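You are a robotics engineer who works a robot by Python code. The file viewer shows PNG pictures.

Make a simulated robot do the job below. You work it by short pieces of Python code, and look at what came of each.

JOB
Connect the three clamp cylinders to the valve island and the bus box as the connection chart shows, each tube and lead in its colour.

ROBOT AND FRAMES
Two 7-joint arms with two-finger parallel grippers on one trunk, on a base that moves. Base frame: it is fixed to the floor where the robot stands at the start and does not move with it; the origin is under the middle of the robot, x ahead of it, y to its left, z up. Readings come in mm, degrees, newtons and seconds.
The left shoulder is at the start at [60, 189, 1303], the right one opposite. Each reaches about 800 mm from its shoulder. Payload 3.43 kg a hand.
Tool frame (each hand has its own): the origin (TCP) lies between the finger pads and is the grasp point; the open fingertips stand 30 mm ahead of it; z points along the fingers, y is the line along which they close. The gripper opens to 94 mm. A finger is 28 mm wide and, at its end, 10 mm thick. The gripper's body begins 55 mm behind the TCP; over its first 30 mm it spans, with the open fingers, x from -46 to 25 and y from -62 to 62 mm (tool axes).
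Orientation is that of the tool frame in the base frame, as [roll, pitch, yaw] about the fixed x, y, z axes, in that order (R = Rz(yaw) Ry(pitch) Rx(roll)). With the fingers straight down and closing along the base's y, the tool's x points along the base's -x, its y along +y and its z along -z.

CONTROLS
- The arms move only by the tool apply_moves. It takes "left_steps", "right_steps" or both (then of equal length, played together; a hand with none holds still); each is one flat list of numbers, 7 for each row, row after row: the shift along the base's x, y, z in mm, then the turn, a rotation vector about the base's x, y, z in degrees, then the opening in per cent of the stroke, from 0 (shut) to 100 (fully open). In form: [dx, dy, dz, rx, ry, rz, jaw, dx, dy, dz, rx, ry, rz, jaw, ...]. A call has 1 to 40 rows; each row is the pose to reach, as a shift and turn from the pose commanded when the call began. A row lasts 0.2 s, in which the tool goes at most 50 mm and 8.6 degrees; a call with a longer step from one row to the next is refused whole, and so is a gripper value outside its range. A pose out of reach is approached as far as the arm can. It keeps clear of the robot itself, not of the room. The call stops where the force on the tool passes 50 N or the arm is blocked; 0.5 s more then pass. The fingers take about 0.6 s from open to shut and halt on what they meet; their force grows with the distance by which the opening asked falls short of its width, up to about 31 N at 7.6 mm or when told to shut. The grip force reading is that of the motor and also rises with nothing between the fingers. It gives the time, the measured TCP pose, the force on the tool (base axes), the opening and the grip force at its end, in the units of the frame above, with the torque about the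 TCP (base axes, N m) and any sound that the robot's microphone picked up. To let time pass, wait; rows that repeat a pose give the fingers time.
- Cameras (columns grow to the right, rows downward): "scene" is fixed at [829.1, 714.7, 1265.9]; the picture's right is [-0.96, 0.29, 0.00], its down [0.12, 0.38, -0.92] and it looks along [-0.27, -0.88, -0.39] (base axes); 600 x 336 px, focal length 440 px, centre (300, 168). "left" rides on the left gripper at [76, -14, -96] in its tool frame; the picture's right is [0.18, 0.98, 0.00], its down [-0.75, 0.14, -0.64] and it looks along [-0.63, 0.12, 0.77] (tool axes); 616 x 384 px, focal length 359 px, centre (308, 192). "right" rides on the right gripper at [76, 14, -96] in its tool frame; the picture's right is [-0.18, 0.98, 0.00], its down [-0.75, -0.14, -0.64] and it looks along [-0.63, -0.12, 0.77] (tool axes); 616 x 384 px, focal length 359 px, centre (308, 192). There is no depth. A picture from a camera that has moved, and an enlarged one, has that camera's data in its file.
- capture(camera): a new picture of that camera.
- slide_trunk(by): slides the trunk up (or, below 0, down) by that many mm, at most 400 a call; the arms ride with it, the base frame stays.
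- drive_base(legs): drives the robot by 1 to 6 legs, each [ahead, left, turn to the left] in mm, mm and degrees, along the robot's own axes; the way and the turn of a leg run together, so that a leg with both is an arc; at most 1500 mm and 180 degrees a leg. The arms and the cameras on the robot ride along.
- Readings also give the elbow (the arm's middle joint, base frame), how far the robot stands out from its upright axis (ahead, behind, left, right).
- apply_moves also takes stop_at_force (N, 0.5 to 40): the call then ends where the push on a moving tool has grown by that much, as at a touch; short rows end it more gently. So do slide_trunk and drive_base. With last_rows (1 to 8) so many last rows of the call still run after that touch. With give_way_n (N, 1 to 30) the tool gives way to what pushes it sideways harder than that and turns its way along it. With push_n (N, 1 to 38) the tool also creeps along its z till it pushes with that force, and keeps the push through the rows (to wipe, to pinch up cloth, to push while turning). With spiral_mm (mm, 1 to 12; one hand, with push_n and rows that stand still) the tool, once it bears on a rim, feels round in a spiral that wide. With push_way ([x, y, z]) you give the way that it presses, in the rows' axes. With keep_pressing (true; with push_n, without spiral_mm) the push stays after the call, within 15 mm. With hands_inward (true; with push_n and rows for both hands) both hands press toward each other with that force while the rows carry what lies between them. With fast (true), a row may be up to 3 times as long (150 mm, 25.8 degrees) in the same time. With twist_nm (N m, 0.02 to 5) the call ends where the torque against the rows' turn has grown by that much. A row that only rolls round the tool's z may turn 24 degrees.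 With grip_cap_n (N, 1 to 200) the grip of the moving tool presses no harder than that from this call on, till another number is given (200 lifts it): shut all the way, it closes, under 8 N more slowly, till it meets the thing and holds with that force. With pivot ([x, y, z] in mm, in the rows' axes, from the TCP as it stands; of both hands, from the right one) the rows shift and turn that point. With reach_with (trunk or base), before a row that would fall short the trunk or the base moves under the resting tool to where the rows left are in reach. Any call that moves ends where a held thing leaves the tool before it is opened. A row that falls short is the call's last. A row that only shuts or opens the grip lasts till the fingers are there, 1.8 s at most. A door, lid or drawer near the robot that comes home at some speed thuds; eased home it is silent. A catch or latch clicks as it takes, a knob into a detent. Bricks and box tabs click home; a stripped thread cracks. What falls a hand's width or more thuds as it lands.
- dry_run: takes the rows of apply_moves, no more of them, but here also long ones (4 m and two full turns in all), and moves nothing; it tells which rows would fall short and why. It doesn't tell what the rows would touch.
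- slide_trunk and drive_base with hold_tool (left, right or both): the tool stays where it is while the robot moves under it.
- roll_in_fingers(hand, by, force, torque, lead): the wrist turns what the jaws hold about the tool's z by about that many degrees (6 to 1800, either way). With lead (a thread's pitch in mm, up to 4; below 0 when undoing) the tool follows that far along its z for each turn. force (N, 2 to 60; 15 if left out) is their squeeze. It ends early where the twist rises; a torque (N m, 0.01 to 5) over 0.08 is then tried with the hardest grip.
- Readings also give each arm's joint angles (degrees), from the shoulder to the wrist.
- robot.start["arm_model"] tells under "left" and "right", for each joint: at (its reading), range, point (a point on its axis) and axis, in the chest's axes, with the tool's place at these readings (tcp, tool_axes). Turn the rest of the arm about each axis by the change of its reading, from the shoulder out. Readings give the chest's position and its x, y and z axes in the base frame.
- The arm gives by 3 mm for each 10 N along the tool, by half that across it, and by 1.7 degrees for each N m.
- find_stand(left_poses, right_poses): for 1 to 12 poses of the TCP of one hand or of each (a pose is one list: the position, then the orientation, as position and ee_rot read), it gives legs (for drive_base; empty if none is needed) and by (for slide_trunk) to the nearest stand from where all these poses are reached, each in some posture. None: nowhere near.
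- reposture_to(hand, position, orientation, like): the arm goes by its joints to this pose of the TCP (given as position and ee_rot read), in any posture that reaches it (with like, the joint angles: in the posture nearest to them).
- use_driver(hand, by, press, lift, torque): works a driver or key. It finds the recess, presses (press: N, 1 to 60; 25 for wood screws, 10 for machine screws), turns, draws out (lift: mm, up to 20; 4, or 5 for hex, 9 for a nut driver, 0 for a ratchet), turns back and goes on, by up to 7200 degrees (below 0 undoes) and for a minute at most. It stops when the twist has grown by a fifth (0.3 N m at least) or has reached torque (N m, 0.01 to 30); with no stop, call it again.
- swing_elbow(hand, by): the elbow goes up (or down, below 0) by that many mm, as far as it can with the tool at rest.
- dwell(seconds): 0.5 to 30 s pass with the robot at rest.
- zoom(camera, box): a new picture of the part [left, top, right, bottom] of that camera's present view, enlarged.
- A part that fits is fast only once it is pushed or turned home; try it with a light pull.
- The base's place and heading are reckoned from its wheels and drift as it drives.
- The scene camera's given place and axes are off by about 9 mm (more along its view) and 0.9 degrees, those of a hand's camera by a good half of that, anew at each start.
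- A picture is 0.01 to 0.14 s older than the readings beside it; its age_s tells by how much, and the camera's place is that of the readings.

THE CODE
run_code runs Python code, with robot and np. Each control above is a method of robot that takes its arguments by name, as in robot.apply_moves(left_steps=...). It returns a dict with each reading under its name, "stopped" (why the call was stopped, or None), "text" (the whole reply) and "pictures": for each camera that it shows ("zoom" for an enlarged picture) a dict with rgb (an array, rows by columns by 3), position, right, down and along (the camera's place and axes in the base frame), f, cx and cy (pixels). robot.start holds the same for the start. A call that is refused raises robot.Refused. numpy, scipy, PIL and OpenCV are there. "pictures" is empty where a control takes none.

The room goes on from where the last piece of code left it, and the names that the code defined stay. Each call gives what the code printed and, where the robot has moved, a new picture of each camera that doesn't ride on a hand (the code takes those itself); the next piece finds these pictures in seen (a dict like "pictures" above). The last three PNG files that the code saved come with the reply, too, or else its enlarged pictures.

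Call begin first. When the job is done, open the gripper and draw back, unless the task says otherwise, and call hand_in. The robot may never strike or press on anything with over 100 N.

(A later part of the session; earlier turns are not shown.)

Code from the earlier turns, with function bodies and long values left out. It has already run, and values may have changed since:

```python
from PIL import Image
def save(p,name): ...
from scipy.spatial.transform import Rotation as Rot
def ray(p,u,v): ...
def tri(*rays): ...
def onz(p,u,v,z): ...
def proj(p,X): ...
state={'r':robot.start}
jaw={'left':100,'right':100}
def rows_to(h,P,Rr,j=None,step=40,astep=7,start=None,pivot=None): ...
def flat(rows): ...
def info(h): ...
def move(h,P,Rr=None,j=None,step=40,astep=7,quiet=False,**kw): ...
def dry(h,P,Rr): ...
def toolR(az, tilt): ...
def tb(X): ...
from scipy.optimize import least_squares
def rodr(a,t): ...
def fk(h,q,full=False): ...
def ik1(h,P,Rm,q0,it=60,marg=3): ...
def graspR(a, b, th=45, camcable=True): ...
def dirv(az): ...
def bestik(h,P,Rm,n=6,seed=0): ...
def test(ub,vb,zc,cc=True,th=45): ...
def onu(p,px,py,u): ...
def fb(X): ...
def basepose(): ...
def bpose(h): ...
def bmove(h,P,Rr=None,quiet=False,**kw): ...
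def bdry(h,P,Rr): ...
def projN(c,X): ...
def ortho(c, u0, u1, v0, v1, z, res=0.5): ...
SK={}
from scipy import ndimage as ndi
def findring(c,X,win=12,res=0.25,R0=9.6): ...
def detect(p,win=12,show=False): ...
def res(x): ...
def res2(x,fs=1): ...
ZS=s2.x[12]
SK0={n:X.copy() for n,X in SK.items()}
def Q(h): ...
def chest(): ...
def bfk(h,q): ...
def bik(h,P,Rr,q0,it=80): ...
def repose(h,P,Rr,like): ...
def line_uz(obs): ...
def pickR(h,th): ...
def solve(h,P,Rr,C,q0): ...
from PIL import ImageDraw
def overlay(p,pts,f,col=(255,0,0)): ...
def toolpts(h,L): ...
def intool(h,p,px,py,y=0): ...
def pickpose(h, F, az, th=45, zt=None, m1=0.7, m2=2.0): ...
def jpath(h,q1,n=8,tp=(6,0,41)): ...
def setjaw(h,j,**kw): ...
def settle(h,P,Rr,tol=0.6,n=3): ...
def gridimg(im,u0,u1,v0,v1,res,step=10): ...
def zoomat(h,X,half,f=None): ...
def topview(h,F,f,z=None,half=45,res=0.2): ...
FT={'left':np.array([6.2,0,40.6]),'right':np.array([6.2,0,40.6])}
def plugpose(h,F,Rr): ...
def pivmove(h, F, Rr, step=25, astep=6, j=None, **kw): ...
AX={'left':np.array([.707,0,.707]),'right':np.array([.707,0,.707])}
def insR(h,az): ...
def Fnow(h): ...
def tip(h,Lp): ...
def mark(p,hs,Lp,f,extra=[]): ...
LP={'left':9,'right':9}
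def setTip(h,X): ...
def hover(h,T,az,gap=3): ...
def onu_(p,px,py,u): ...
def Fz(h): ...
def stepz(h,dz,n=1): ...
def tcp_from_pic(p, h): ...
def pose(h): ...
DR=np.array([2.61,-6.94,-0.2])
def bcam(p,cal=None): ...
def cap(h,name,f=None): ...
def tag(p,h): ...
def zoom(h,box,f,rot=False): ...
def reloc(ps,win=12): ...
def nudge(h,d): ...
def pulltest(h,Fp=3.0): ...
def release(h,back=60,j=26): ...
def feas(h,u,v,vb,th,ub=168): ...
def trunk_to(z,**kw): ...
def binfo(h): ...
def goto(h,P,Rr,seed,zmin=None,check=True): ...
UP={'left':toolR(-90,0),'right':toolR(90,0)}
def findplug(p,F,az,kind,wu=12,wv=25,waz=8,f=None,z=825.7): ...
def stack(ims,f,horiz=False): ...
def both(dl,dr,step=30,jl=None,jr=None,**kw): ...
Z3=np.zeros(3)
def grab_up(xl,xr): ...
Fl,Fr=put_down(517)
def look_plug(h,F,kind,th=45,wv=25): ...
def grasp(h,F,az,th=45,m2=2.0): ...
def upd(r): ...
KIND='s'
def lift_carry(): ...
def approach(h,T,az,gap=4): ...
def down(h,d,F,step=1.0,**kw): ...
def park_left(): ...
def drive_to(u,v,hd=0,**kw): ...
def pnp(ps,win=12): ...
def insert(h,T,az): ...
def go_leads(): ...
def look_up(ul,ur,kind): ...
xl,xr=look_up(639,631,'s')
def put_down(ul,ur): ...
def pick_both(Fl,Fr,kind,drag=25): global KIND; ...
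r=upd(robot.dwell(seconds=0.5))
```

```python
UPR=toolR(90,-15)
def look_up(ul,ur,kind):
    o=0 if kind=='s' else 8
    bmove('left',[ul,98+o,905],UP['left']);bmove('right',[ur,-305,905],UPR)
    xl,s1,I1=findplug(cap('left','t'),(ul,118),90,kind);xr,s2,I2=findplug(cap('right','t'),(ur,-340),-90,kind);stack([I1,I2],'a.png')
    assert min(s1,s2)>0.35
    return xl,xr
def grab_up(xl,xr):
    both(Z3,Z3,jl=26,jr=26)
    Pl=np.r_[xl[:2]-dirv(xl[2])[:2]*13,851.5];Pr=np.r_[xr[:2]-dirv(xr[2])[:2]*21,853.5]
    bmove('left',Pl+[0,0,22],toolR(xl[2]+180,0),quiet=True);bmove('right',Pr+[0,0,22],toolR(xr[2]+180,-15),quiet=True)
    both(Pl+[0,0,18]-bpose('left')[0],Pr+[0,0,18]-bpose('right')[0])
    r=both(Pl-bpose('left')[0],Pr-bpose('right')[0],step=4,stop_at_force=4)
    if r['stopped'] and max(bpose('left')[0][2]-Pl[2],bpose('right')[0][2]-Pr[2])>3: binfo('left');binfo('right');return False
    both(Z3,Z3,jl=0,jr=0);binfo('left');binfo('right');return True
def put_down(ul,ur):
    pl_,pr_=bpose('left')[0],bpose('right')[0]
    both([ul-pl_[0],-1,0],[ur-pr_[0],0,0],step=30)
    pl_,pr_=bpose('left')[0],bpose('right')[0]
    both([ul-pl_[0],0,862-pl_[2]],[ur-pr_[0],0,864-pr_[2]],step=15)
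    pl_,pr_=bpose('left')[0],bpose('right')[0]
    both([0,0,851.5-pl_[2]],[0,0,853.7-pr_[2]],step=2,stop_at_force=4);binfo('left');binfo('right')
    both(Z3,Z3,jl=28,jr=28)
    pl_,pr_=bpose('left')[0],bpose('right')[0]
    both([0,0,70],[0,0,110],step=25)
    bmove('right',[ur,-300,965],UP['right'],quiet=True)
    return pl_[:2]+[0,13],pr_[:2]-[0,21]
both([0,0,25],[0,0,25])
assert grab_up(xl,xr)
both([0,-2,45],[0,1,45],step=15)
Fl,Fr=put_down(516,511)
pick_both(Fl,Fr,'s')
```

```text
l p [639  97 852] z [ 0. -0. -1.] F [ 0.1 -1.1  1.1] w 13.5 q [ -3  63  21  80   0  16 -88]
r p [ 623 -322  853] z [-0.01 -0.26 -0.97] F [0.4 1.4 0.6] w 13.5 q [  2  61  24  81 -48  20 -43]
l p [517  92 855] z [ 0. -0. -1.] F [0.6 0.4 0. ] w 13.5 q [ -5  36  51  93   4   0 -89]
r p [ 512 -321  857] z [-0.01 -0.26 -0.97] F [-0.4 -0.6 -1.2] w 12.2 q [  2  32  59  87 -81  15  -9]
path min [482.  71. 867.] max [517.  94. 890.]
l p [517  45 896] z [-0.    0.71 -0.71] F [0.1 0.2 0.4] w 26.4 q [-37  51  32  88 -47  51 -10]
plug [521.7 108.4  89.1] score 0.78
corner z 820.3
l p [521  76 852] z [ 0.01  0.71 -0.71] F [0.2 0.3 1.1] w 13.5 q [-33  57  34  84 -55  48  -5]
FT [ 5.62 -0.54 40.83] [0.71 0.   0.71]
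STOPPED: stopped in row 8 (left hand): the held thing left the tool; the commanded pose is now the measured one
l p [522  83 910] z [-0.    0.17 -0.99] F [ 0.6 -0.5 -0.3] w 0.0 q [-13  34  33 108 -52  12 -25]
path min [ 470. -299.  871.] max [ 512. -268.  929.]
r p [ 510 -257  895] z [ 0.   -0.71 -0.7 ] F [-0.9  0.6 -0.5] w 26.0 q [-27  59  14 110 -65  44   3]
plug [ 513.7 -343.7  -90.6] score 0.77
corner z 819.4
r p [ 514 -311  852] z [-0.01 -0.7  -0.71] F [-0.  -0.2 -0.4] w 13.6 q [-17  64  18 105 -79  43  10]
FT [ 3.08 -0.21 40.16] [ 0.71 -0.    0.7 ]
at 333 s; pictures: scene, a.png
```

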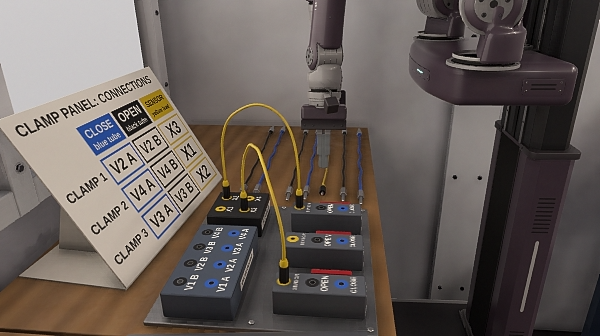

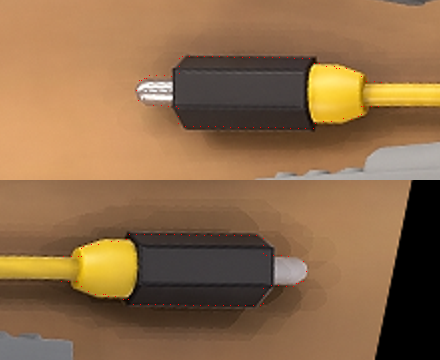

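```python
binfo('right');p,R0=bpose('right')
bmove('right',[p[0],p[1]-3,858],R0,step=10,quiet=True);bmove('right',[p[0],p[1]-3,849],R0,step=1.5,stop_at_force=3)
Fr=Fnow('right')[:2];setjaw('right',28);p,R0=bpose('right');bmove('right',p+[0,0,70],R0,step=20,quiet=True)
goto('right',[512,-300,975],UP['right'],[0,45,30,100,0,10,-90],880)
setjaw('left',28)
def grasp(h,F,az,th=45,m2=2.0):
    P,Rr=pickpose(h,F,az,th,m2=m2)
    bmove(h,P+[0,0,25],Rr,step=20,quiet=True)
    bmove(h,P+[0,0,5],Rr,step=10,quiet=True)
    p,_=bpose(h)
    if np.linalg.norm((P-p)[:2])>0.6: nudge(h,[P[0]-p[0],P[1]-p[1],0])
    r=upd(robot.apply_moves(**{h+'_steps':flat([[0,0,-1.2*(i+1),0,0,0,jaw[h]] for i in range(10)])},stop_at_force=4))
    for i in range(3):
        if Fz(h)>2.0:break
        nudge(h,[0,0,-0.9])
    cz=toolpts(h,[[-14,0,30]])[0][2];print('corner z',round(cz,1),'Fz',Fz(h))
    assert 816.5<cz<821.5,'early touch'
    setjaw(h,0);upd(robot.dwell(seconds=0.5));binfo(h)
    p,R0=bpose(h);cz=toolpts(h,[[-14,0,30]])[0][2]
    FT[h]=R0.inv().apply(np.r_[F[0],F[1],cz+6.8]-p);AX[h]=R0.inv().apply(dirv(az));print('FT',FT[h],AX[h]);FT[h][1]=0.5;AX[h][1]=0
    LP[h]=9 if KIND=='s' else 27
    assert 11<state['r'][h+'_gripper_width']<16
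    bmove(h,p-dirv(az)*6+[0,0,32],R0,step=11,quiet=True);held(h)
def held(h):
    w=state['r'][h+'_gripper_width'];assert w>10,(h,'lost',w)
def pick_both(Fl,Fr,kind,drag=25):
    global KIND;KIND=kind
    xl,s,I1=look_plug('left',Fl,kind);I1.save('a.png');assert s>0.4
    grasp('left',xl[:2],xl[2])
    pivmove('left',[xl[0],xl[1]-20,866+(0 if kind=='s' else 8)],toolR(-90,0),astep=4);held('left')
    xr,s,I2=look_plug('right',np.array(Fr)+[0,drag],kind);stack([I1,I2],'a.png');assert s>0.4
    grasp('right',xr[:2],xr[2]);held('left')
xl,s,I1=look_plug('left',(521,108),'s');cap('left','t','a.png');I1.save('b.png')
```

```text
r p [ 514 -306  884] z [-0.02 -0.7  -0.71] F [0.6 0.5 0.1] w 13.6 q [-18  59  17 109 -76  43   7]
r p [ 515 -312  852] z [-0.01 -0.7  -0.71] F [-0.   0.1  0.6] w 13.6 q [-18  64  19 104 -79  43  10]
path min [ 461. -333.  898.] max [ 516. -290.  940.]
r p [ 512 -301  976] z [-0.  0. -1.] F [1.  0.1 0. ] w 26.4 q [  8  38   1 135   0   7 -99]
path min [521.  75. 865.] max [523.  91. 876.]
l p [521  50 896] z [ 0.    0.71 -0.71] F [-0.5  0.4  0. ] w 26.2 q [-36  52  30  89 -48  51 -10]
plug [524.4 109.1  88.5] score 0.79
at 342 s; pictures: scene, a.png, b.png
```

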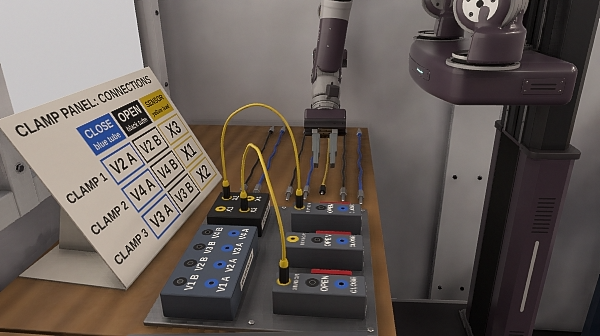

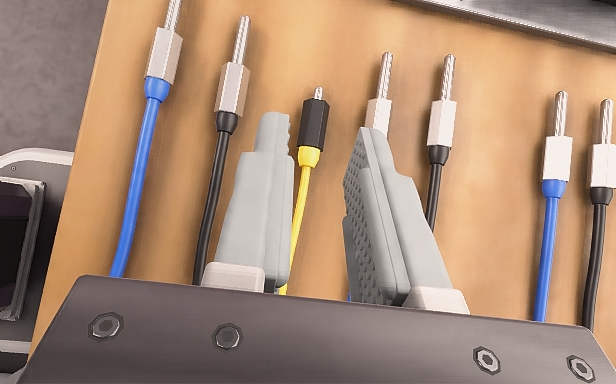

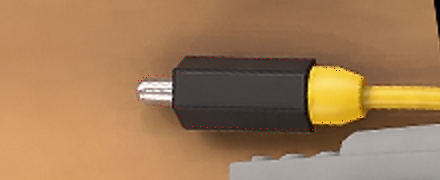

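```python
KIND='s'
grasp('left',xl[:2],xl[2])
pivmove('left',[xl[0],xl[1]-20,866],toolR(-90,0),astep=4);held('left')
xr,s,I2=look_plug('right',Fr+[0,20],'s');I2.save('a.png');assert s>0.4
grasp('right',xr[:2],xr[2]);held('left')
stack([zoom('left',[260,70,380,220],None),zoom('right',[230,70,350,220],None)],'b.png',True)
```

```text
corner z 820.1 Fz 6.2
l p [522  75 852] z [ 0.02  0.71 -0.71] F [-2.8 -1.1  4.3] w 13.5 q [-33  58  33  85 -56  47  -5]
FT [ 6.26  1.71 40.71] [ 0.71 -0.01  0.71]
l p [523  84 907] z [-0. -0. -1.] F [-0.1  0.6  0.3] w 13.4 q [ -7  46  12 122 -49   0 -34]
path min [ 472. -299.  871.] max [ 513. -273.  941.]
r p [ 513 -261  896] z [-0.   -0.71 -0.71] F [-0.1 -1.6  0. ] w 26.4 q [-26  58  15 110 -66  44   3]
plug [ 512.1 -327.9  -92.3] score 0.76
corner z 820.9 Fz 2.4
r p [ 514 -295  851] z [-0.03 -0.71 -0.71] F [0.8 1.3 2. ] w 13.6 q [-20  65  18 103 -73  43   8]
FT [ 6.58 -0.15 40.99] [ 0.71 -0.    0.71]
at 362 s; pictures: scene, a.png, b.png
```

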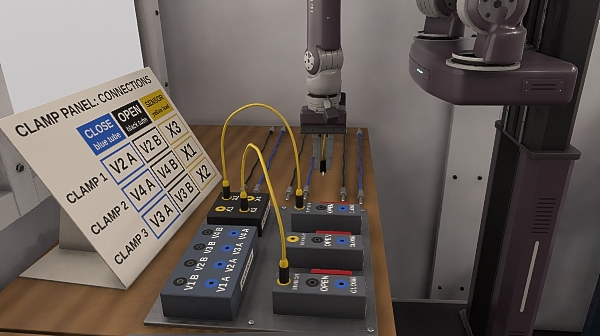

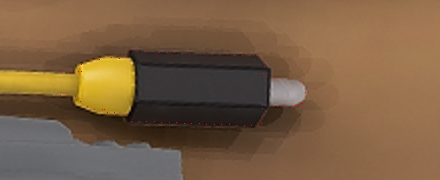

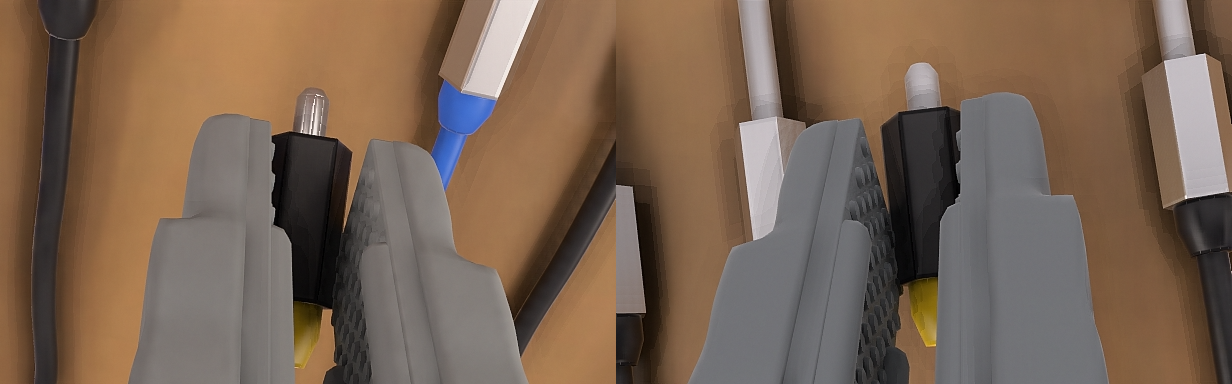

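```python
def lift_carry():
    Fl=Fnow('left');Fr=Fnow('right')
    pivmove('right',[Fr[0],Fl[1]-325,895],toolR(90,0),astep=4);held('right');held('left')
    pivmove('left',[560,Fl[1]-35,935],toolR(-90,20),astep=4);held('right');held('left')
    pivmove('right',[545,Fl[1]-290,935],toolR(65,20),astep=4);held('right');held('left')
    trunk_to(1405)
    print(Fnow('left'),Fnow('right'))
def to_far(name,vb,Rhold,azl=-90,zc=1110):
    drive_to(160,vb);held('right');held('left')
    T=SK[name]
    pivmove('left',[T[0]-15,max(T[1]+30,Fnow('right')[1]+150),zc],insR('left',azl),astep=4);held('left')
    pivmove('right',[Rhold[0],Rhold[1],zc],insR('right',25),astep=4);held('right')
    pivmove('left',[T[0],T[1]+8,zc],insR('left',azl))
    trunk_to(1290)
    pivmove('left',T+[0,8,LP['left']+39],insR('left',azl));held('right');held('left')
    zl=zoom('left',[140,0,500,224],'a.png');zr=zoom('right',[40,0,480,274],'b.png')
    pnp([zl,zr],14);mark(zl,['left'],LP['left'],'a.png',[SK[name]]);mark(zr,['left'],LP['left'],'b.png',[SK[name]])
    return zl,zr
lift_carry()
zl,zr=to_far('X1',260,(530,310))
```

```text
r p [ 511 -228  935] z [ 0.01 -0.   -1.  ] F [ 0.4 -0.4 -0.1] w 13.6 q [ -6  41   9 129 -73   0 -11]
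l p [557  64 976] z [ 0.   -0.34 -0.94] F [0.4 0.5 0.3] w 13.4 q [   2   50  -14  132 -121  -23   31]
r p [ 540 -209  976] z [ 0.14  0.31 -0.94] F [-0.  -0.2 -0.5] w 13.6 q [  3  45  -9 140 -78 -19  11]
[ 558.7    57.01 1121.64] [ 543.79 -201.03 1122.08]
base [165.7 261.7   0.2] [446.0, 256.0, 267.0, 262.0] 1404.3
l p [ 691  337 1142] z [-0.   -0.71 -0.7 ] F [ 0.7 -0.6 -0.1] w 13.0 q [   4   73  -15   94 -118  -54   37]
r p [ 510  300 1143] z [ 0.64  0.3  -0.71] F [-0.1 -0.7 -0.5] w 13.6 q [-48  42  20 134  18 -59   7]
l p [ 707  312 1144] z [-0.   -0.71 -0.71] F [-0.5 -0.  -0.3] w 13.0 q [   1   71  -13   89 -119  -54   42]
l p [707 313 953] z [-0.   -0.71 -0.71] F [-0.1 -0.2 -0.5] w 13.0 q [   1   84  -10   78 -116  -52   38]
pnp ['V1A', 'V1B', 'V2A', 'V2B', 'V3A', 'V3B', 'V4A', 'V4B', 'X1'] [  6.34 -11.74  -1.89   1.29] rms 2.85
at 385 s; pictures: scene, a.png, b.png
```

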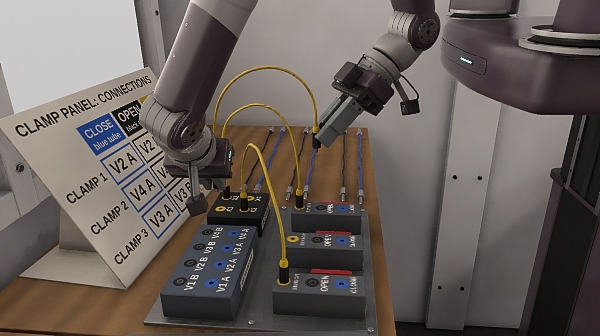

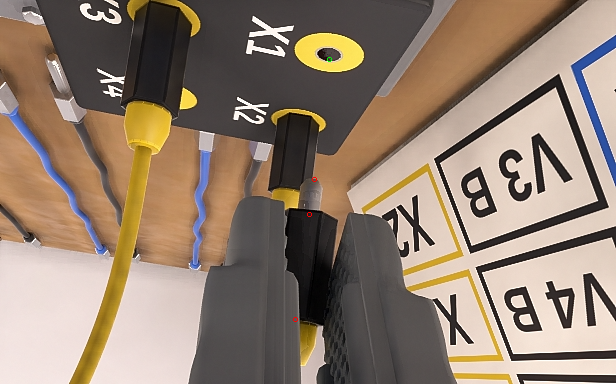

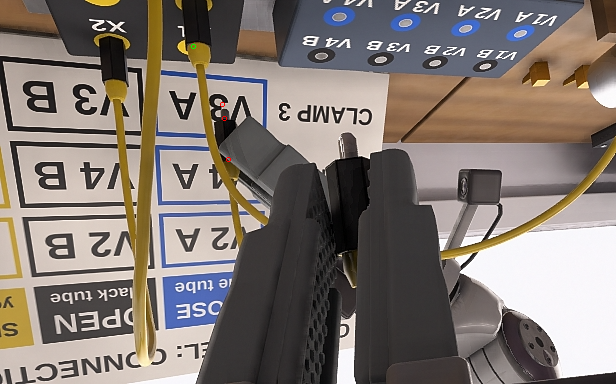

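```python
for p in (zl,zr): print({n:np.round(d['P']-SK[n],1).tolist() for n,d in detect(p,6).items()})
z2=zoomat('right',tip('left',-5),30);mark(z2,['left'],9,'a.png')
z1=zoomat('left',tip('left',9),30);mark(z1,['left'],9,'b.png')
```

```text
{'X1': [-0.7, 2.9, 0.0]}
{'V4A': [0.8, -0.0, 0.0], 'V3A': [0.3, -0.0, 0.0], 'V2A': [-0.1, -0.3, 0.0], 'V1A': [-0.2, -0.3, 0.0], 'V4B': [0.9, 0.1, 0.0], 'V3B': [0.4, 0.3, 0.0], 'V2B': [0.0, 0.3, 0.0], 'V1B': [-0.2, 0.1, 0.0]}
at 385 s; pictures: a.png, b.png
```

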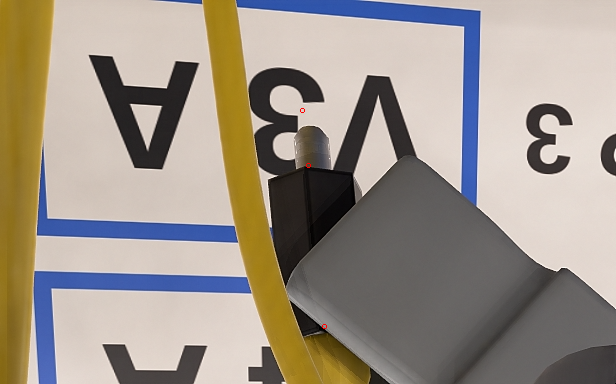

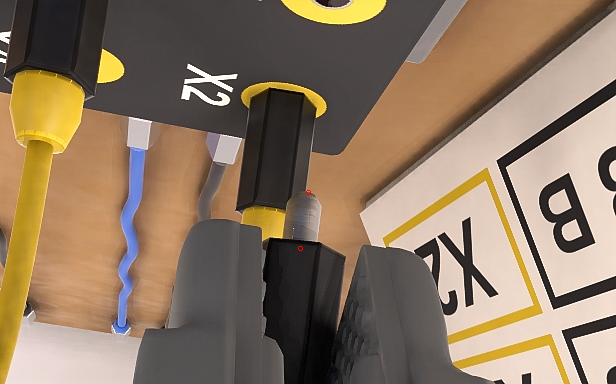

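```python
x,e=tri(ray(bcam(z1),307,190),ray(bcam(z2),311,126));print(x,e,tip('left',9))
x[2]=tip('left',9)[2];setTip('left',x)
def ringT(p,name,win=8):
    d=findring(bcam(p),np.r_[SK[name][:2],ZS],win);return None if d is None else d['P']
T=ringT(zl,'X1');print(T,SK['X1']);T[1]=(T[1]+SK['X1'][1])/2
ok=insert('left',T,-90)
stack([zoomat('left',T+[0,0,10],30),zoomat('right',T+[0,0,10],30)],'a.png',True)
```

```text
[706.61 289.3  911.28] [1.1711712251364386, 1.1711712251365987] [706.57 287.97 910.03]
left FT [ 6.26  0.5  40.71] -> [ 7.21  0.53 39.77]
[707.95 274.52 869.65] [708.36 273.85 870.94]
tip-target [0.22 0.98 4.21]
stop face above top 6.2 F [ 2.4  1.3 -1.1] w 13.0
>> heard: snap
end face above top -1.7 F [ 2.9  0.9 15.5] w 13.0
at 393 s; pictures: scene, a.png
```

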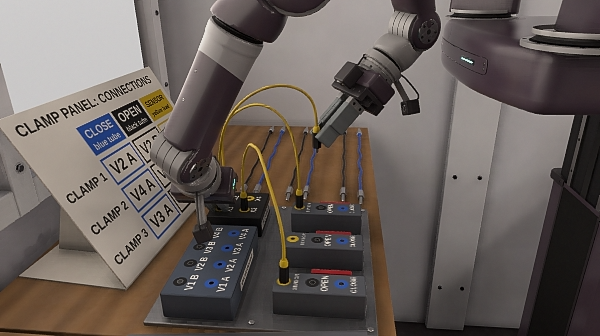

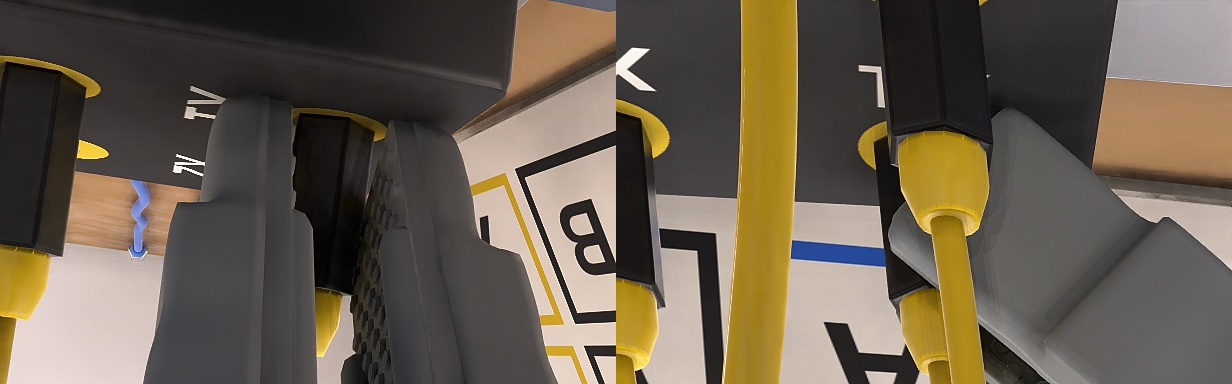

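```python
def finish_left():
    assert pulltest('left')
    release('left')
    F=Fnow('left');pivmove('left',[max(F[0],680),F[1]+60,1000],toolR(-90,45));pivmove('left',[max(F[0],680),max(F[1]+60,520),1100],toolR(-90,45))
    ub,vb,_=basepose()
    goto('left',[ub+280,vb+380,1160],toolR(-20,0),[35,30,30,100,0,15,-55],1080)
def pnp(ps,win=12):
    ob=[(p,n,d['px']) for p in ps for n,d in detect(p,win).items()]
    if not ob: print('no rings');return ob
    c0=np.array([600,380,0.])
    def T(x,X): return Rot.from_euler('z',x[2],degrees=True).apply(X-c0)+c0+[x[0],x[1],x[3]]
    cs={id(p):bcam(p) for p in ps}
    f=lambda x:np.concatenate([(projN(cs[id(p)],T(x,SK0[n]))-px)*359/p['f']/0.3 for p,n,px in ob]+[[(x[2]-DR[2])/0.5,x[3]/0.8]])
    s=least_squares(f,np.r_[DR,0],loss='soft_l1');x=s.x
    print('pnp',sorted(set(o[1] for o in ob)),x,'rms',np.sqrt(np.mean(s.fun**2)).round(2))
    DR[:]=x[:3]
    for n in SK: SK[n]=T(x,SK0[n])
    return ob
def to_near(name,ub,vb,az=20):
    drive_to(ub,vb,hold_tool='right');held('right')
    Rr=insR('right',az);Lp=LP['right']
    pivmove('right',np.r_[SK[name][:2]+[-25,-8],max(Fnow('right')[2]-20,ZS+75)],Rr)
    pivmove('right',SK[name]+[-25,-8,75],Rr)
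    pnp([zoom('right',[100,0,500,250],None),cap('right','t')],14)
    pivmove('right',SK[name]+[0,0,Lp+21],Rr);held('right')
    zr=zoom('right',[140,0,460,200],None);pnp([zr],6)
    z=zoomat('scene',SK[name]+[0,0,25],50);mark(z,['right'],Lp,'b.png',[SK[name]]);mark(zr,['right'],Lp,'a.png',[SK[name]])
    return zr,z
finish_left()
zr,z=to_near('2S',90,300)
```

```text
pull [10.0, 1.7, -1.9, -4.0] rise 0.3 holds
l p [706 340 944] z [ 0.   -0.71 -0.71] F [ 0.4  0.4 -0.7] w 24.2 q [   4   85   -9   76 -118  -53   36]
l p [ 706  402 1033] z [ 0.   -0.71 -0.71] F [-0.7  0.5  0.2] w 24.2 q [  11   72   -9   84 -126  -59   40]
l p [ 705  544 1133] z [ 0.   -0.71 -0.71] F [0.1 0.3 0.1] w 24.2 q [  26   68  -14   73 -140  -80   47]
path min [ 446.  520. 1110.] max [ 817.  765. 1203.]
l p [ 445  643 1159] z [-0.  0. -1.] F [-0.5  0.1 -0.2] w 24.2 q [ 41  18  -6 136   0  32 -60]
base [ 88.4 304.5  -0.4] [455.0, 246.0, 434.0, 277.0] 1279.5
r p [ 518  355 1020] z [ 0.66  0.24 -0.71] F [-0.   0.1  0. ] w 13.6 q [-40  49   9 123  19 -46   1]
r p [521 354 979] z [ 0.66  0.24 -0.71] F [-0.5 -1.  -0.2] w 13.6 q [-40  56  11 118  18 -50   2]
pnp ['V1A', 'V1B', 'V2A', 'V2B', 'V3A', 'V3B', 'V4A', 'V4B', 'X4'] [  5.38 -12.88  -1.35   1.25] rms 0.67
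r p [545 363 934] z [ 0.66  0.24 -0.71] F [ 0.1 -0.4 -0.6] w 13.6 q [-38  65  11 107  17 -48   1]
pnp ['2S', 'V1A', 'V1B', 'V2A'] [  7.48 -12.3   -1.42  -0.18] rms 0.14
at 410 s; pictures: scene, b.png, a.png
```

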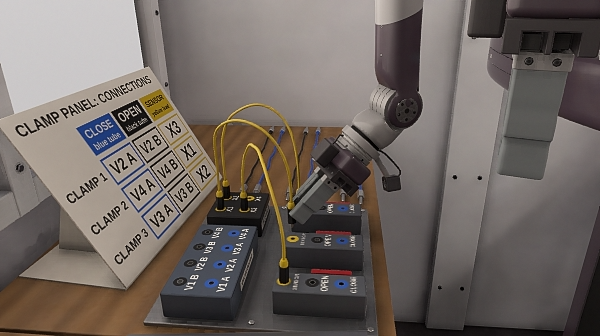

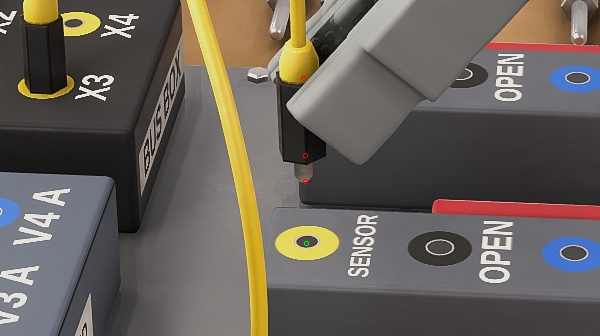

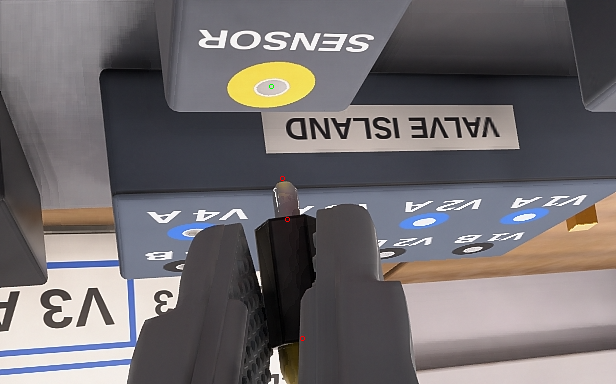

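```python
ok=insert('right',SK['2S'],20)
stack([zoomat('right',SK['2S']+[0,0,10],30),zoomat('scene',SK['2S']+[0,0,10],35)],'a.png',True)
assert ok and pulltest('right')
release('right')
go_leads()
stack([cap('left','t'),cap('right','t2')],'b.png',True)
```

```text
tip-target [ 2.28 -0.51  0.97]
stop face above top 8.4 F [-0.8  0.5  0.5] w 13.6
ON THE RIM
Traceback (most recent call last):
  File "code69", line 4, in <module>
    assert ok and pulltest('right')
           ^^^^^^^^^^^^^^^^^^^^^^^^
AssertionError
at 414 s; pictures: scene, a.png
```

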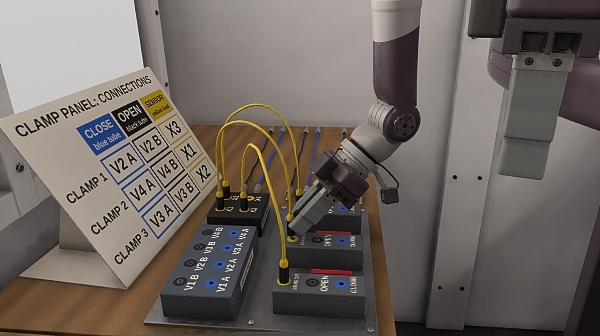

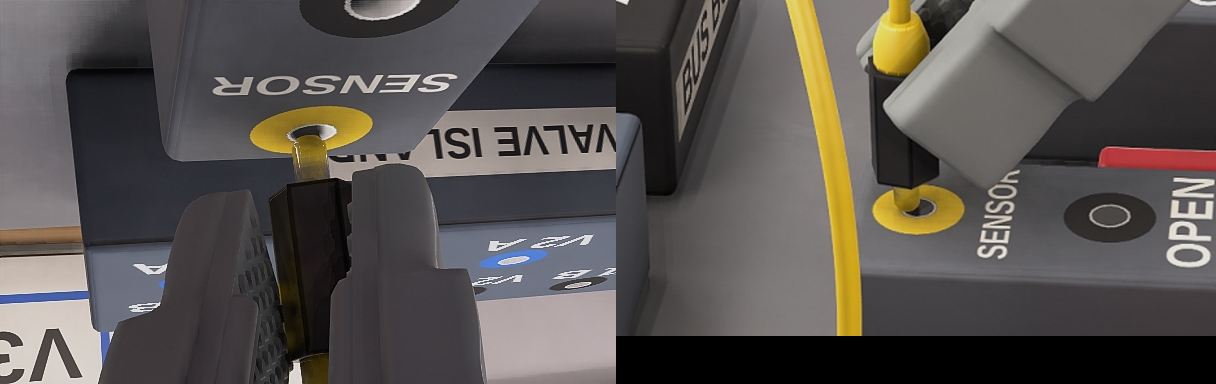

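```python
def center(h,T,gap=4,n=6):
    log=[]
    for i in range(n):
        d=T+[0,0,gap]-tip(h,LP[h]);log.append(np.round(-d,1).tolist())
        if np.linalg.norm(d[:2])<0.7 and -3<d[2]<2:break
        if -3<d[2]<1:d[2]=0
        nudge(h,d*0.75)
    print('centre',log)
def approach(h,T,az,gap=4):
    Rr=insR(h,az);P=plugpose(h,T+[0,0,LP[h]+gap+2],Rr);bmove(h,P,Rr,step=6,quiet=True)
    center(h,T,gap)
def insert(h,T,az,first=True):
    T=np.r_[T[:2],ZS]
    if first: approach(h,T,az)
    else: nudge(h,[0,0,4]);center(h,T)
    r,g=down(h,LP[h]+7,6,step=1.0)
    if g>LP[h]-2.3: print('ON THE RIM',tip(h,LP[h])-T);return False
    r,g=down(h,min(g+7,38),20)
    return g<1.0
ok=insert('right',SK['2S'],20,False)
stack([zoomat('right',SK['2S']+[0,0,10],30),zoomat('scene',SK['2S']+[0,0,10],35)],'a.png',True)
assert ok and pulltest('right')
release('right')
go_leads()
stack([cap('left','t'),cap('right','t2')],'b.png',True)
```

```text
centre [[0.3, -0.9, -2.3], [1.6, 0.8, -0.2], [-0.9, 1.1, 0.2], [-0.8, -1.4, -0.5], [0.5, 0.7, 0.7], [0.5, 0.7, 0.6]]
stop face above top 5.5 F [-0.3  1.1 -1.3] w 13.5
>> heard: snap
end face above top -1.5 F [-3.2  0.1 16.5] w 13.5
pull [10.7, 2.3, -2.5, -3.6] rise 1.3 holds
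r p [504 347 946] z [ 0.66  0.24 -0.71] F [ 0.1 -0.3 -0.3] w 24.5 q [-41  60  16 114  18 -55   4]
path min [ 502.   84. 1094.] max [ 549.  356. 1135.]
r p [ 529   85 1168] z [-0. -0. -1.] F [-0.5  0.2 -0.4] w 24.5 q [  4  38   7 110   0  24 -94]
path min [ 371.  464. 1135.] max [ 529.  680. 1249.]
l p [ 529  464 1170] z [-0.  0. -1.] F [-1.   0.3 -0.2] w 24.2 q [ -4  38   4 113   0  25 -85]
base [129.1 -34.5   0.4] [489.0, 247.0, 268.0, 320.0] 1386.4
base [160.  -65.5  -0.4] [491.0, 257.0, 267.0, 321.0] 1385.3
l p [ 598   96 1034] z [-0.  0. -1.] F [0.6 0.6 0.1] w 24.2 q [ -4  38   4 112   0  25 -85]
r p [ 599 -283 1032] z [ 0.  0. -1.] F [-0.3  0.7  0.3] w 24.5 q [  4  38   5 111   0  25 -94]
at 441 s; pictures: scene, a.png, b.png
```

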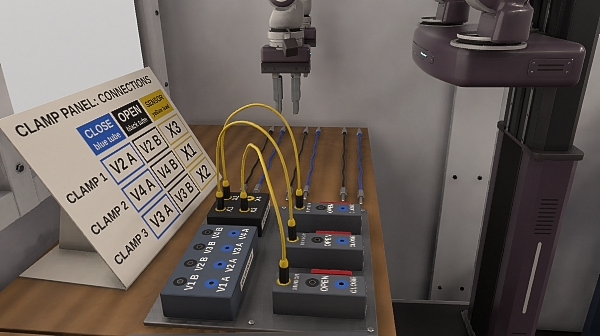

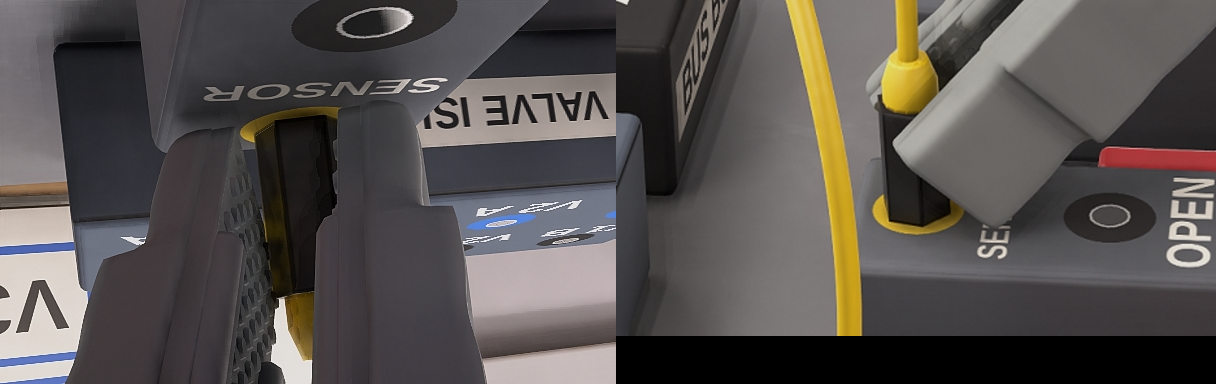

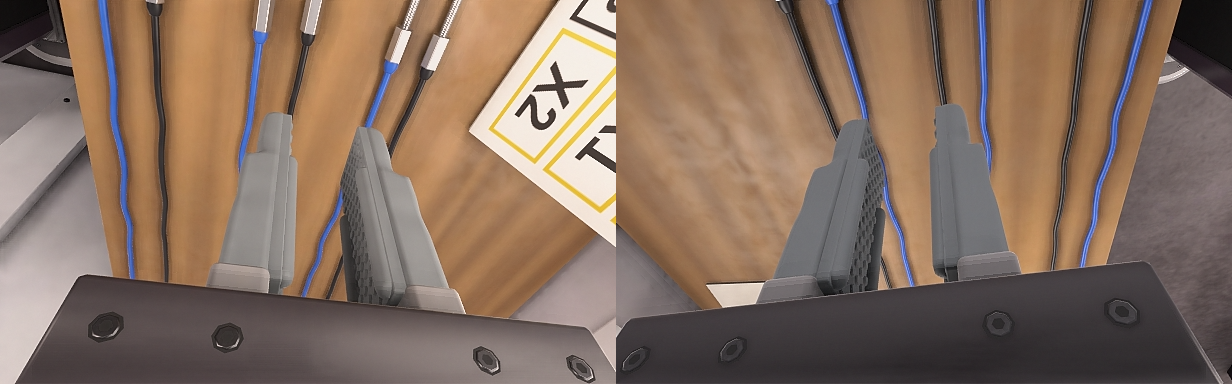

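```python
setjaw('left',100);setjaw('right',100)
goto('right',[570,-270,985],toolR(90,-35),[-15,50,25,95,-55,35,-20],930)
pr=cap('right','mapR');b=(400,740,-400,-280)
I2=gridimg(ortho(bcam(pr),*b,826,0.5),*b,0.5,20)
goto('right',[570,-300,1000],UP['right'],[0,45,20,100,0,15,-90],930)
goto('left',[570,60,985],toolR(-90,-35),[-25,50,25,95,-45,40,-20],930)
pl=cap('left','mapL');b=(400,740,70,190)
I1=gridimg(ortho(bcam(pl),*b,826,0.5),*b,0.5,20)
stack([I1,I2],'a.png',True)
```

```text
path min [ 557. -290.  956.] max [ 598. -278. 1001.]
r p [ 570 -269  983] z [-0.01 -0.57 -0.82] F [-0.7 -0.5 -1.6] w 94.2 q [-17  43  18 104 -56  41 -22]
path min [ 542. -300.  950.] max [ 570. -285.  965.]
r p [ 571 -301  998] z [-0.01 -0.   -1.  ] F [-0.6  0.3 -0.3] w 94.2 q [  7  36  12 113   0  19 -97]
path min [562.  80. 956.] max [597.  98. 999.]
l p [571  59 986] z [ 0.    0.57 -0.82] F [1.6 0.  0.7] w 93.8 q [-27  46  14 101 -45  47 -24]
at 448 s; pictures: scene, a.png
```

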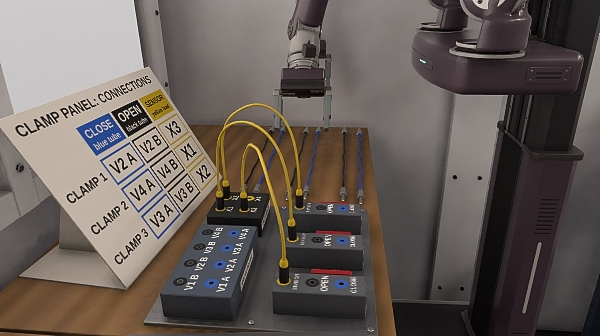

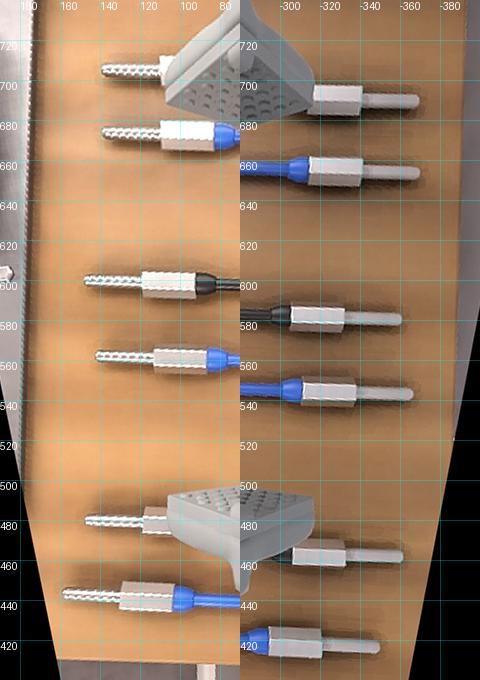

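```python
import inspect
LANE={1:((443,130),(417,-320)),2:((480,118),(463,-332)),4:((562,113),(544,-337)),5:((600,119),(581,-332)),7:((674,109),(654,-340)),8:((705,109),(690,-340))}
_fp_src=None
def findplug(p,F,az,kind,wu=14,wv=25,waz=8,f=None,z=825.7):
    c=bcam(p);res=0.4;a=dirv(az)[:2];cen=np.array(F[:2])-a*8;H=72
    b=(cen[0]-H,cen[0]+H,cen[1]-H,cen[1]+H);im8=ortho(c,*b,z,res);im=im8.astype(np.float32);s=im.sum(-1)+12
    ch=np.stack([(im[...,0]-im[...,2])/s,1.5*(im[...,1]-(im[...,0]+im[...,2])/2)/s],-1)
    valid=im.sum(-1)>0;tm=valid&(ch[...,0]>0.12)&(np.abs(ch[...,1])<0.05);med=np.median(ch[tm],0)
    nt=np.clip(np.linalg.norm(ch-med,axis=-1)/(0.5*med[0]),0,1)**2
    nt=np.maximum(nt,np.clip((0.42-s/np.median(s[tm]))/0.12,0,1));nt[~valid]=0.4
    Lp,rp=(9,2.9) if kind=='s' else (29,3.1)
    def sdf(al,lat):
        d1=np.maximum(np.abs(lat)-7.2,np.abs(al+13)-13.3)
        d2=np.hypot(np.maximum(al-(Lp-rp),0)+np.minimum(al,0),lat)-rp
        d3=np.maximum(np.abs(lat)-(6+(al+26)*0.15),np.abs(al+31)-5)
        d4=np.maximum(np.abs(lat)-3,np.abs(al+42)-8)
        return np.minimum(np.minimum(d1,d2),np.minimum(d3,d4))
    G=np.mgrid[-40:34:0.5,-11:11.01:0.5].reshape(2,-1).T;D=sdf(G[:,0],G[:,1]);m=np.abs(D)<2.2;G=G[m];w=-np.tanh(D[m]/0.4)
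    w=w*np.where((G[:,0]>Lp-3)|((np.abs(G[:,0])<2.2)&(np.abs(G[:,1])>4)),3,1)
    def pts(x,G):
        a=dirv(x[2])[:2];n=np.array([-a[1],a[0]]);return x[:2]+G[:,:1]*a+G[:,1:]*n
    def sc(x,img):
        Pp=pts(np.array(x),G);return -(ndi.map_coordinates(img,[(b[1]-Pp[:,0])/res,(b[3]-Pp[:,1])/res],order=1)-0.5)@w/np.abs(w).sum()*2
    g=ndi.gaussian_filter(nt,2);g1=ndi.gaussian_filter(nt,0.7)
    cands=sorted([(sc([F[0]+du,F[1]+dv,az+da],g),F[0]+du,F[1]+dv,az+da) for du in np.arange(-wu,wu+.1,2) for dv in np.arange(-wv,wv+.1,2.5) for da in np.arange(-waz,waz+.1,4)])[:4]
    from scipy.optimize import minimize
    o=min([minimize(sc,np.array(k[1:]),args=(g1,),method='Nelder-Mead',options=dict(initial_simplex=np.array(k[1:])+np.vstack([np.zeros(3),np.eye(3)*1.5]),xatol=.05,fatol=1e-4)) for k in cands],key=lambda o:o.fun)
    x=o.x;print('plug',np.round(x,1),'score',round(-o.fun,2))
    I=Image.fromarray(im8).resize((720,720));d=ImageDraw.Draw(I)
    for q in pts(x,G[np.abs(D[m])<0.26][::3]): d.point([((b[3]-q[1])/res*2+.5,(b[1]-q[0])/res*2+.5)],fill=(255,0,0))
    cx,cy=(b[3]-x[1]+a[1]*4)/res*2,(b[1]-x[0]+a[0]*4)/res*2;I=I.crop((int(cx-220),int(cy-90),int(cx+220),int(cy+90)))
    return x,-o.fun,I
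def look_plug(h,F,kind,th=45,wv=25):
    az=88 if h=='left' else -92
    if jaw[h]!=28: setjaw(h,28)
    P,Rr=pickpose(h,F,az,th);P=P-dirv(az)*22+[0,0,45]
    goto(h,P,Rr,[-25,60,30,85,-55,45,-5],845)
    p=zoomat(h,[F[0],F[1],826],55)
    x,s,I=findplug(p,F,az,kind,wv=wv);return x,s,I
setjaw('right',28);KIND='t'
xl,s,I1=look_plug('left',LANE[2][0],'t');I1.save('a.png');cap('left','t','b.png');
```

```text
path min [479.  77. 871.] max [569.  88. 957.]
l p [478  62 895] z [ 0.02  0.71 -0.71] F [-0.3 -0.1  0. ] w 25.8 q [-39  54  32  95 -53  45   0]
plug [480.4 119.2  88.3] score 0.64
at 452 s; pictures: scene, a.png, b.png
```

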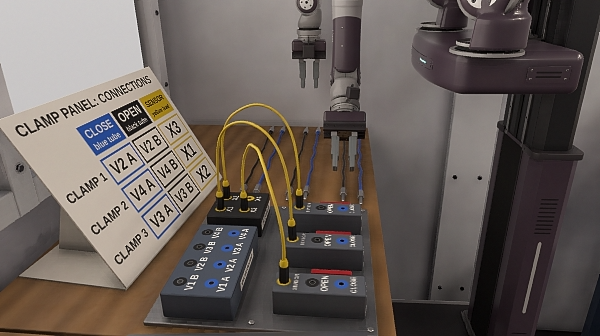

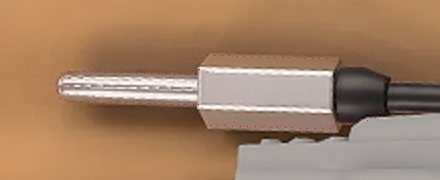

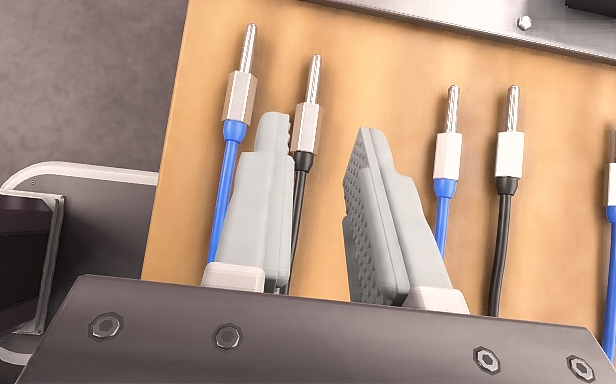

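```python
grasp('left',xl[:2],xl[2]);LP['left']=29
pivmove('left',[xl[0],xl[1]-20,868],toolR(-90,0),astep=4);held('left')
xr,s,I2=look_plug('right',np.array(LANE[2][1])+[0,15],'t');I2.save('a.png')
z1=zoom('left',[230,30,410,200],None);mark(z1,['left'],29,'b.png')
```

```text
corner z 820.6 Fz 5.8
l p [479  85 851] z [ 0.02  0.71 -0.71] F [-1.4  0.1  6.2] w 13.5 q [-35  61  34  89 -60  43   4]
FT [ 7.28  0.7  41.64] [ 0.71 -0.    0.71]
l p [481  95 909] z [-0.   -0.01 -1.  ] F [-0.6 -0.2 -0.5] w 13.4 q [ -5  24  53 103 -88   0   4]
path min [ 460. -299.  871.] max [ 569. -269.  965.]
r p [ 465 -261  897] z [-0.03 -0.71 -0.71] F [ 0.8  0.2 -0.2] w 26.0 q [-29  50  31 105 -65  42   8]
plug [ 462.7 -317.5  -92.8] score 0.64
at 465 s; pictures: scene, a.png, b.png
```

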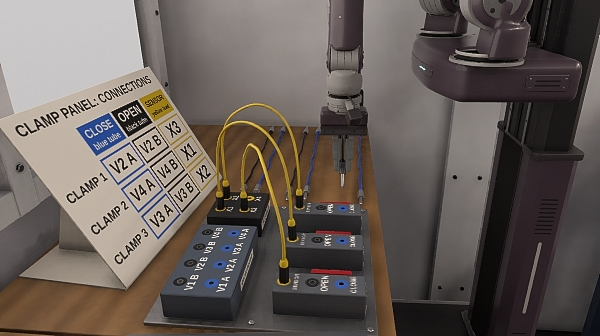

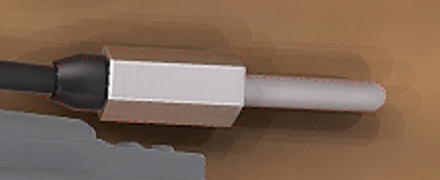

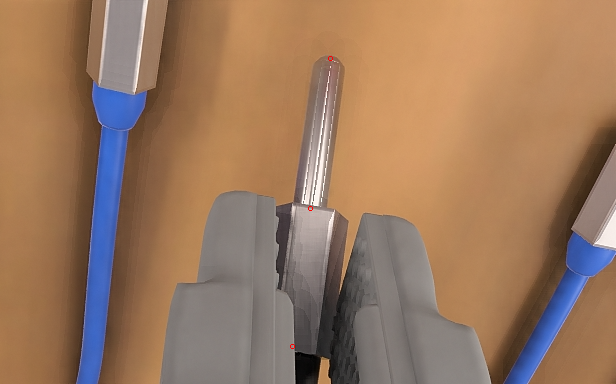

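```python
_grasp=grasp
def grasp(h,F,az,**k):
    _grasp(h,F,az,**k);LP[h]=9 if KIND=='s' else 29
_drive_to=drive_to
def drive_to(u,v,**kw):
    c0=np.array([600,380,0.]);X=Rot.from_euler('z',DR[2],degrees=True).apply(np.array([u,v,0])-c0)+c0+[DR[0],DR[1],0]
    return _drive_to(X[0],X[1],DR[2],**kw)
def to_far(name,vb,Rhold,azl=-90,zc=1120):
    drive_to(158,vb);held('right');held('left')
    T=SK[name]
    pivmove('left',[T[0]-15,max(T[1]+30,Fnow('right')[1]+150),zc],insR('left',azl),astep=4);held('left')
    pivmove('right',[Rhold[0],Rhold[1],zc],insR('right',25),astep=4);held('right')
    pivmove('left',[T[0],T[1]+8,zc],insR('left',azl))
    trunk_to(1295)
    pivmove('left',T+[0,6,LP['left']+22],insR('left',azl),step=15);held('right');held('left')
    zl=zoom('left',[140,0,500,224],None);zr=zoom('right',[40,0,480,274],None)
    pnp([zl,zr],14);mark(zl,['left'],LP['left'],'a.png',[SK[name]]);mark(zr,['left'],LP['left'],'b.png',[SK[name]])
    return zl,zr
grasp('right',xr[:2],xr[2]);held('left')
lift_carry()
zl,zr=to_far('V4B',330,(528,370))
```

```text
corner z 821.1 Fz 3.4
r p [ 464 -282  851] z [-0.03 -0.71 -0.7 ] F [0.8 0.5 6.6] w 13.4 q [-26  58  35  98 -72  41  14]
FT [ 7.28  0.44 41.84] [0.7  0.   0.71]
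r p [ 464 -215  936] z [-0.    0.01 -1.  ] F [-0.1 -0.5 -0.6] w 13.4 q [-10  20  44 116 -89   0   8]
l p [557  75 978] z [-0.   -0.34 -0.94] F [-1.  -0.5  0.1] w 13.4 q [   4   46   -4  126 -123  -24   31]
r p [ 541 -194  976] z [ 0.14  0.31 -0.94] F [ 1.   0.8 -0.7] w 13.4 q [  0  29  23 120 -87 -18  23]
[ 558.6    68.74 1117.11] [ 544.96 -189.21 1116.14]
base [170.5 335.   -2.3] [448.0, 257.0, 278.0, 264.0] 1404.1
l p [ 698  414 1154] z [ 0.   -0.71 -0.7 ] F [ 0.5 -0.3 -0.3] w 13.4 q [   7   67   -9   93 -119  -54   36]
r p [ 506  361 1153] z [ 0.63  0.3  -0.71] F [ 0.1  0.3 -0.7] w 13.4 q [-48   4  71 103  22 -43  -1]
l p [ 712  389 1156] z [ 0.   -0.71 -0.71] F [ 0.3 -0.4  1.2] w 13.4 q [   4   69  -10   89 -119  -54   41]
l p [714 388 957] z [ 0.   -0.71 -0.71] F [ 0.5  0.3 -0.8] w 13.4 q [   4   82   -7   77 -116  -52   36]
pnp ['V1A', 'V1B', 'V2A', 'V4B'] [  7.11 -15.22  -1.53   0.3 ] rms 0.3
at 494 s; pictures: scene, a.png, b.png
```

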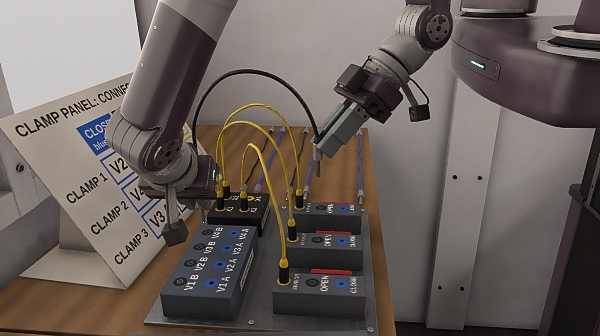

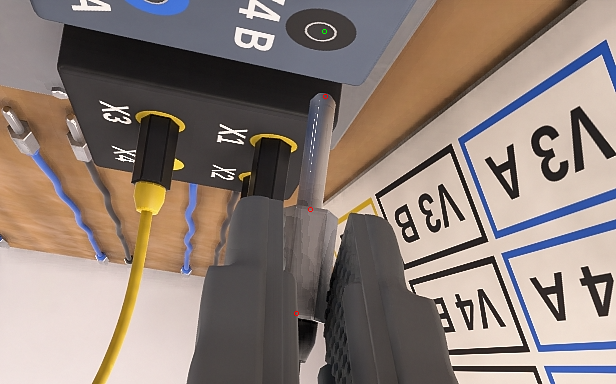

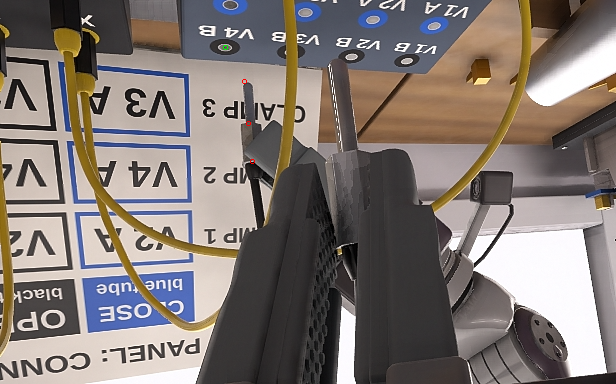

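```python
def rel(h,name,p1,t1,p2,t2,h1=None,h2=None):
    hs=[]
    for p,hh in((p1,h1),(p2,h2)):
        d=None if hh is not None else findring(bcam(p),SK[name],5)
        hs.append(hh if hh is not None else (d['px'] if d else projN(bcam(p),SK[name])))
    x,e1=tri(ray(bcam(p1),*t1),ray(bcam(p2),*t2));T,e2=tri(ray(bcam(p1),*hs[0]),ray(bcam(p2),*hs[1]))
    print('holes px',np.round(hs,1).tolist(),'hole-tip',T-x,'model',SK[name]-tip(h,LP[h]),np.round(e1[0],1),np.round(e2[0],1))
    return T-x
def plug_in(h,d):
    nudge(h,[d[0],d[1],0]);nudge(h,[0,0,d[2]+5])
    r,g=down(h,LP[h]+8,6,step=1.0)
    if g>LP[h]-2.3: print('ON THE RIM');return False
    r,g=down(h,min(g+7,38),20)
    return g<1.2
d=rel('left','V4B',zl,(323,93),zr,(247,82))
ok=plug_in('left',d)
stack([zoomat('left',SK['V4B']+[0,0,10],30),zoomat('right',SK['V4B']+[0,0,10],30)],'a.png',True)
```

```text
holes px [[324.7, 31.5], [225.0, 47.2]] hole-tip [ -0.19 -12.07 -23.34] model [ -0.95 -10.36 -22.94] 0.3 0.1
stop face above top 15.8 F [-0.1  0.9 -1.6] w 13.4
>> heard: snap
end face above top -2.0 F [-2.5  1.5  9.7] w 13.4
at 505 s; pictures: scene, a.png
```

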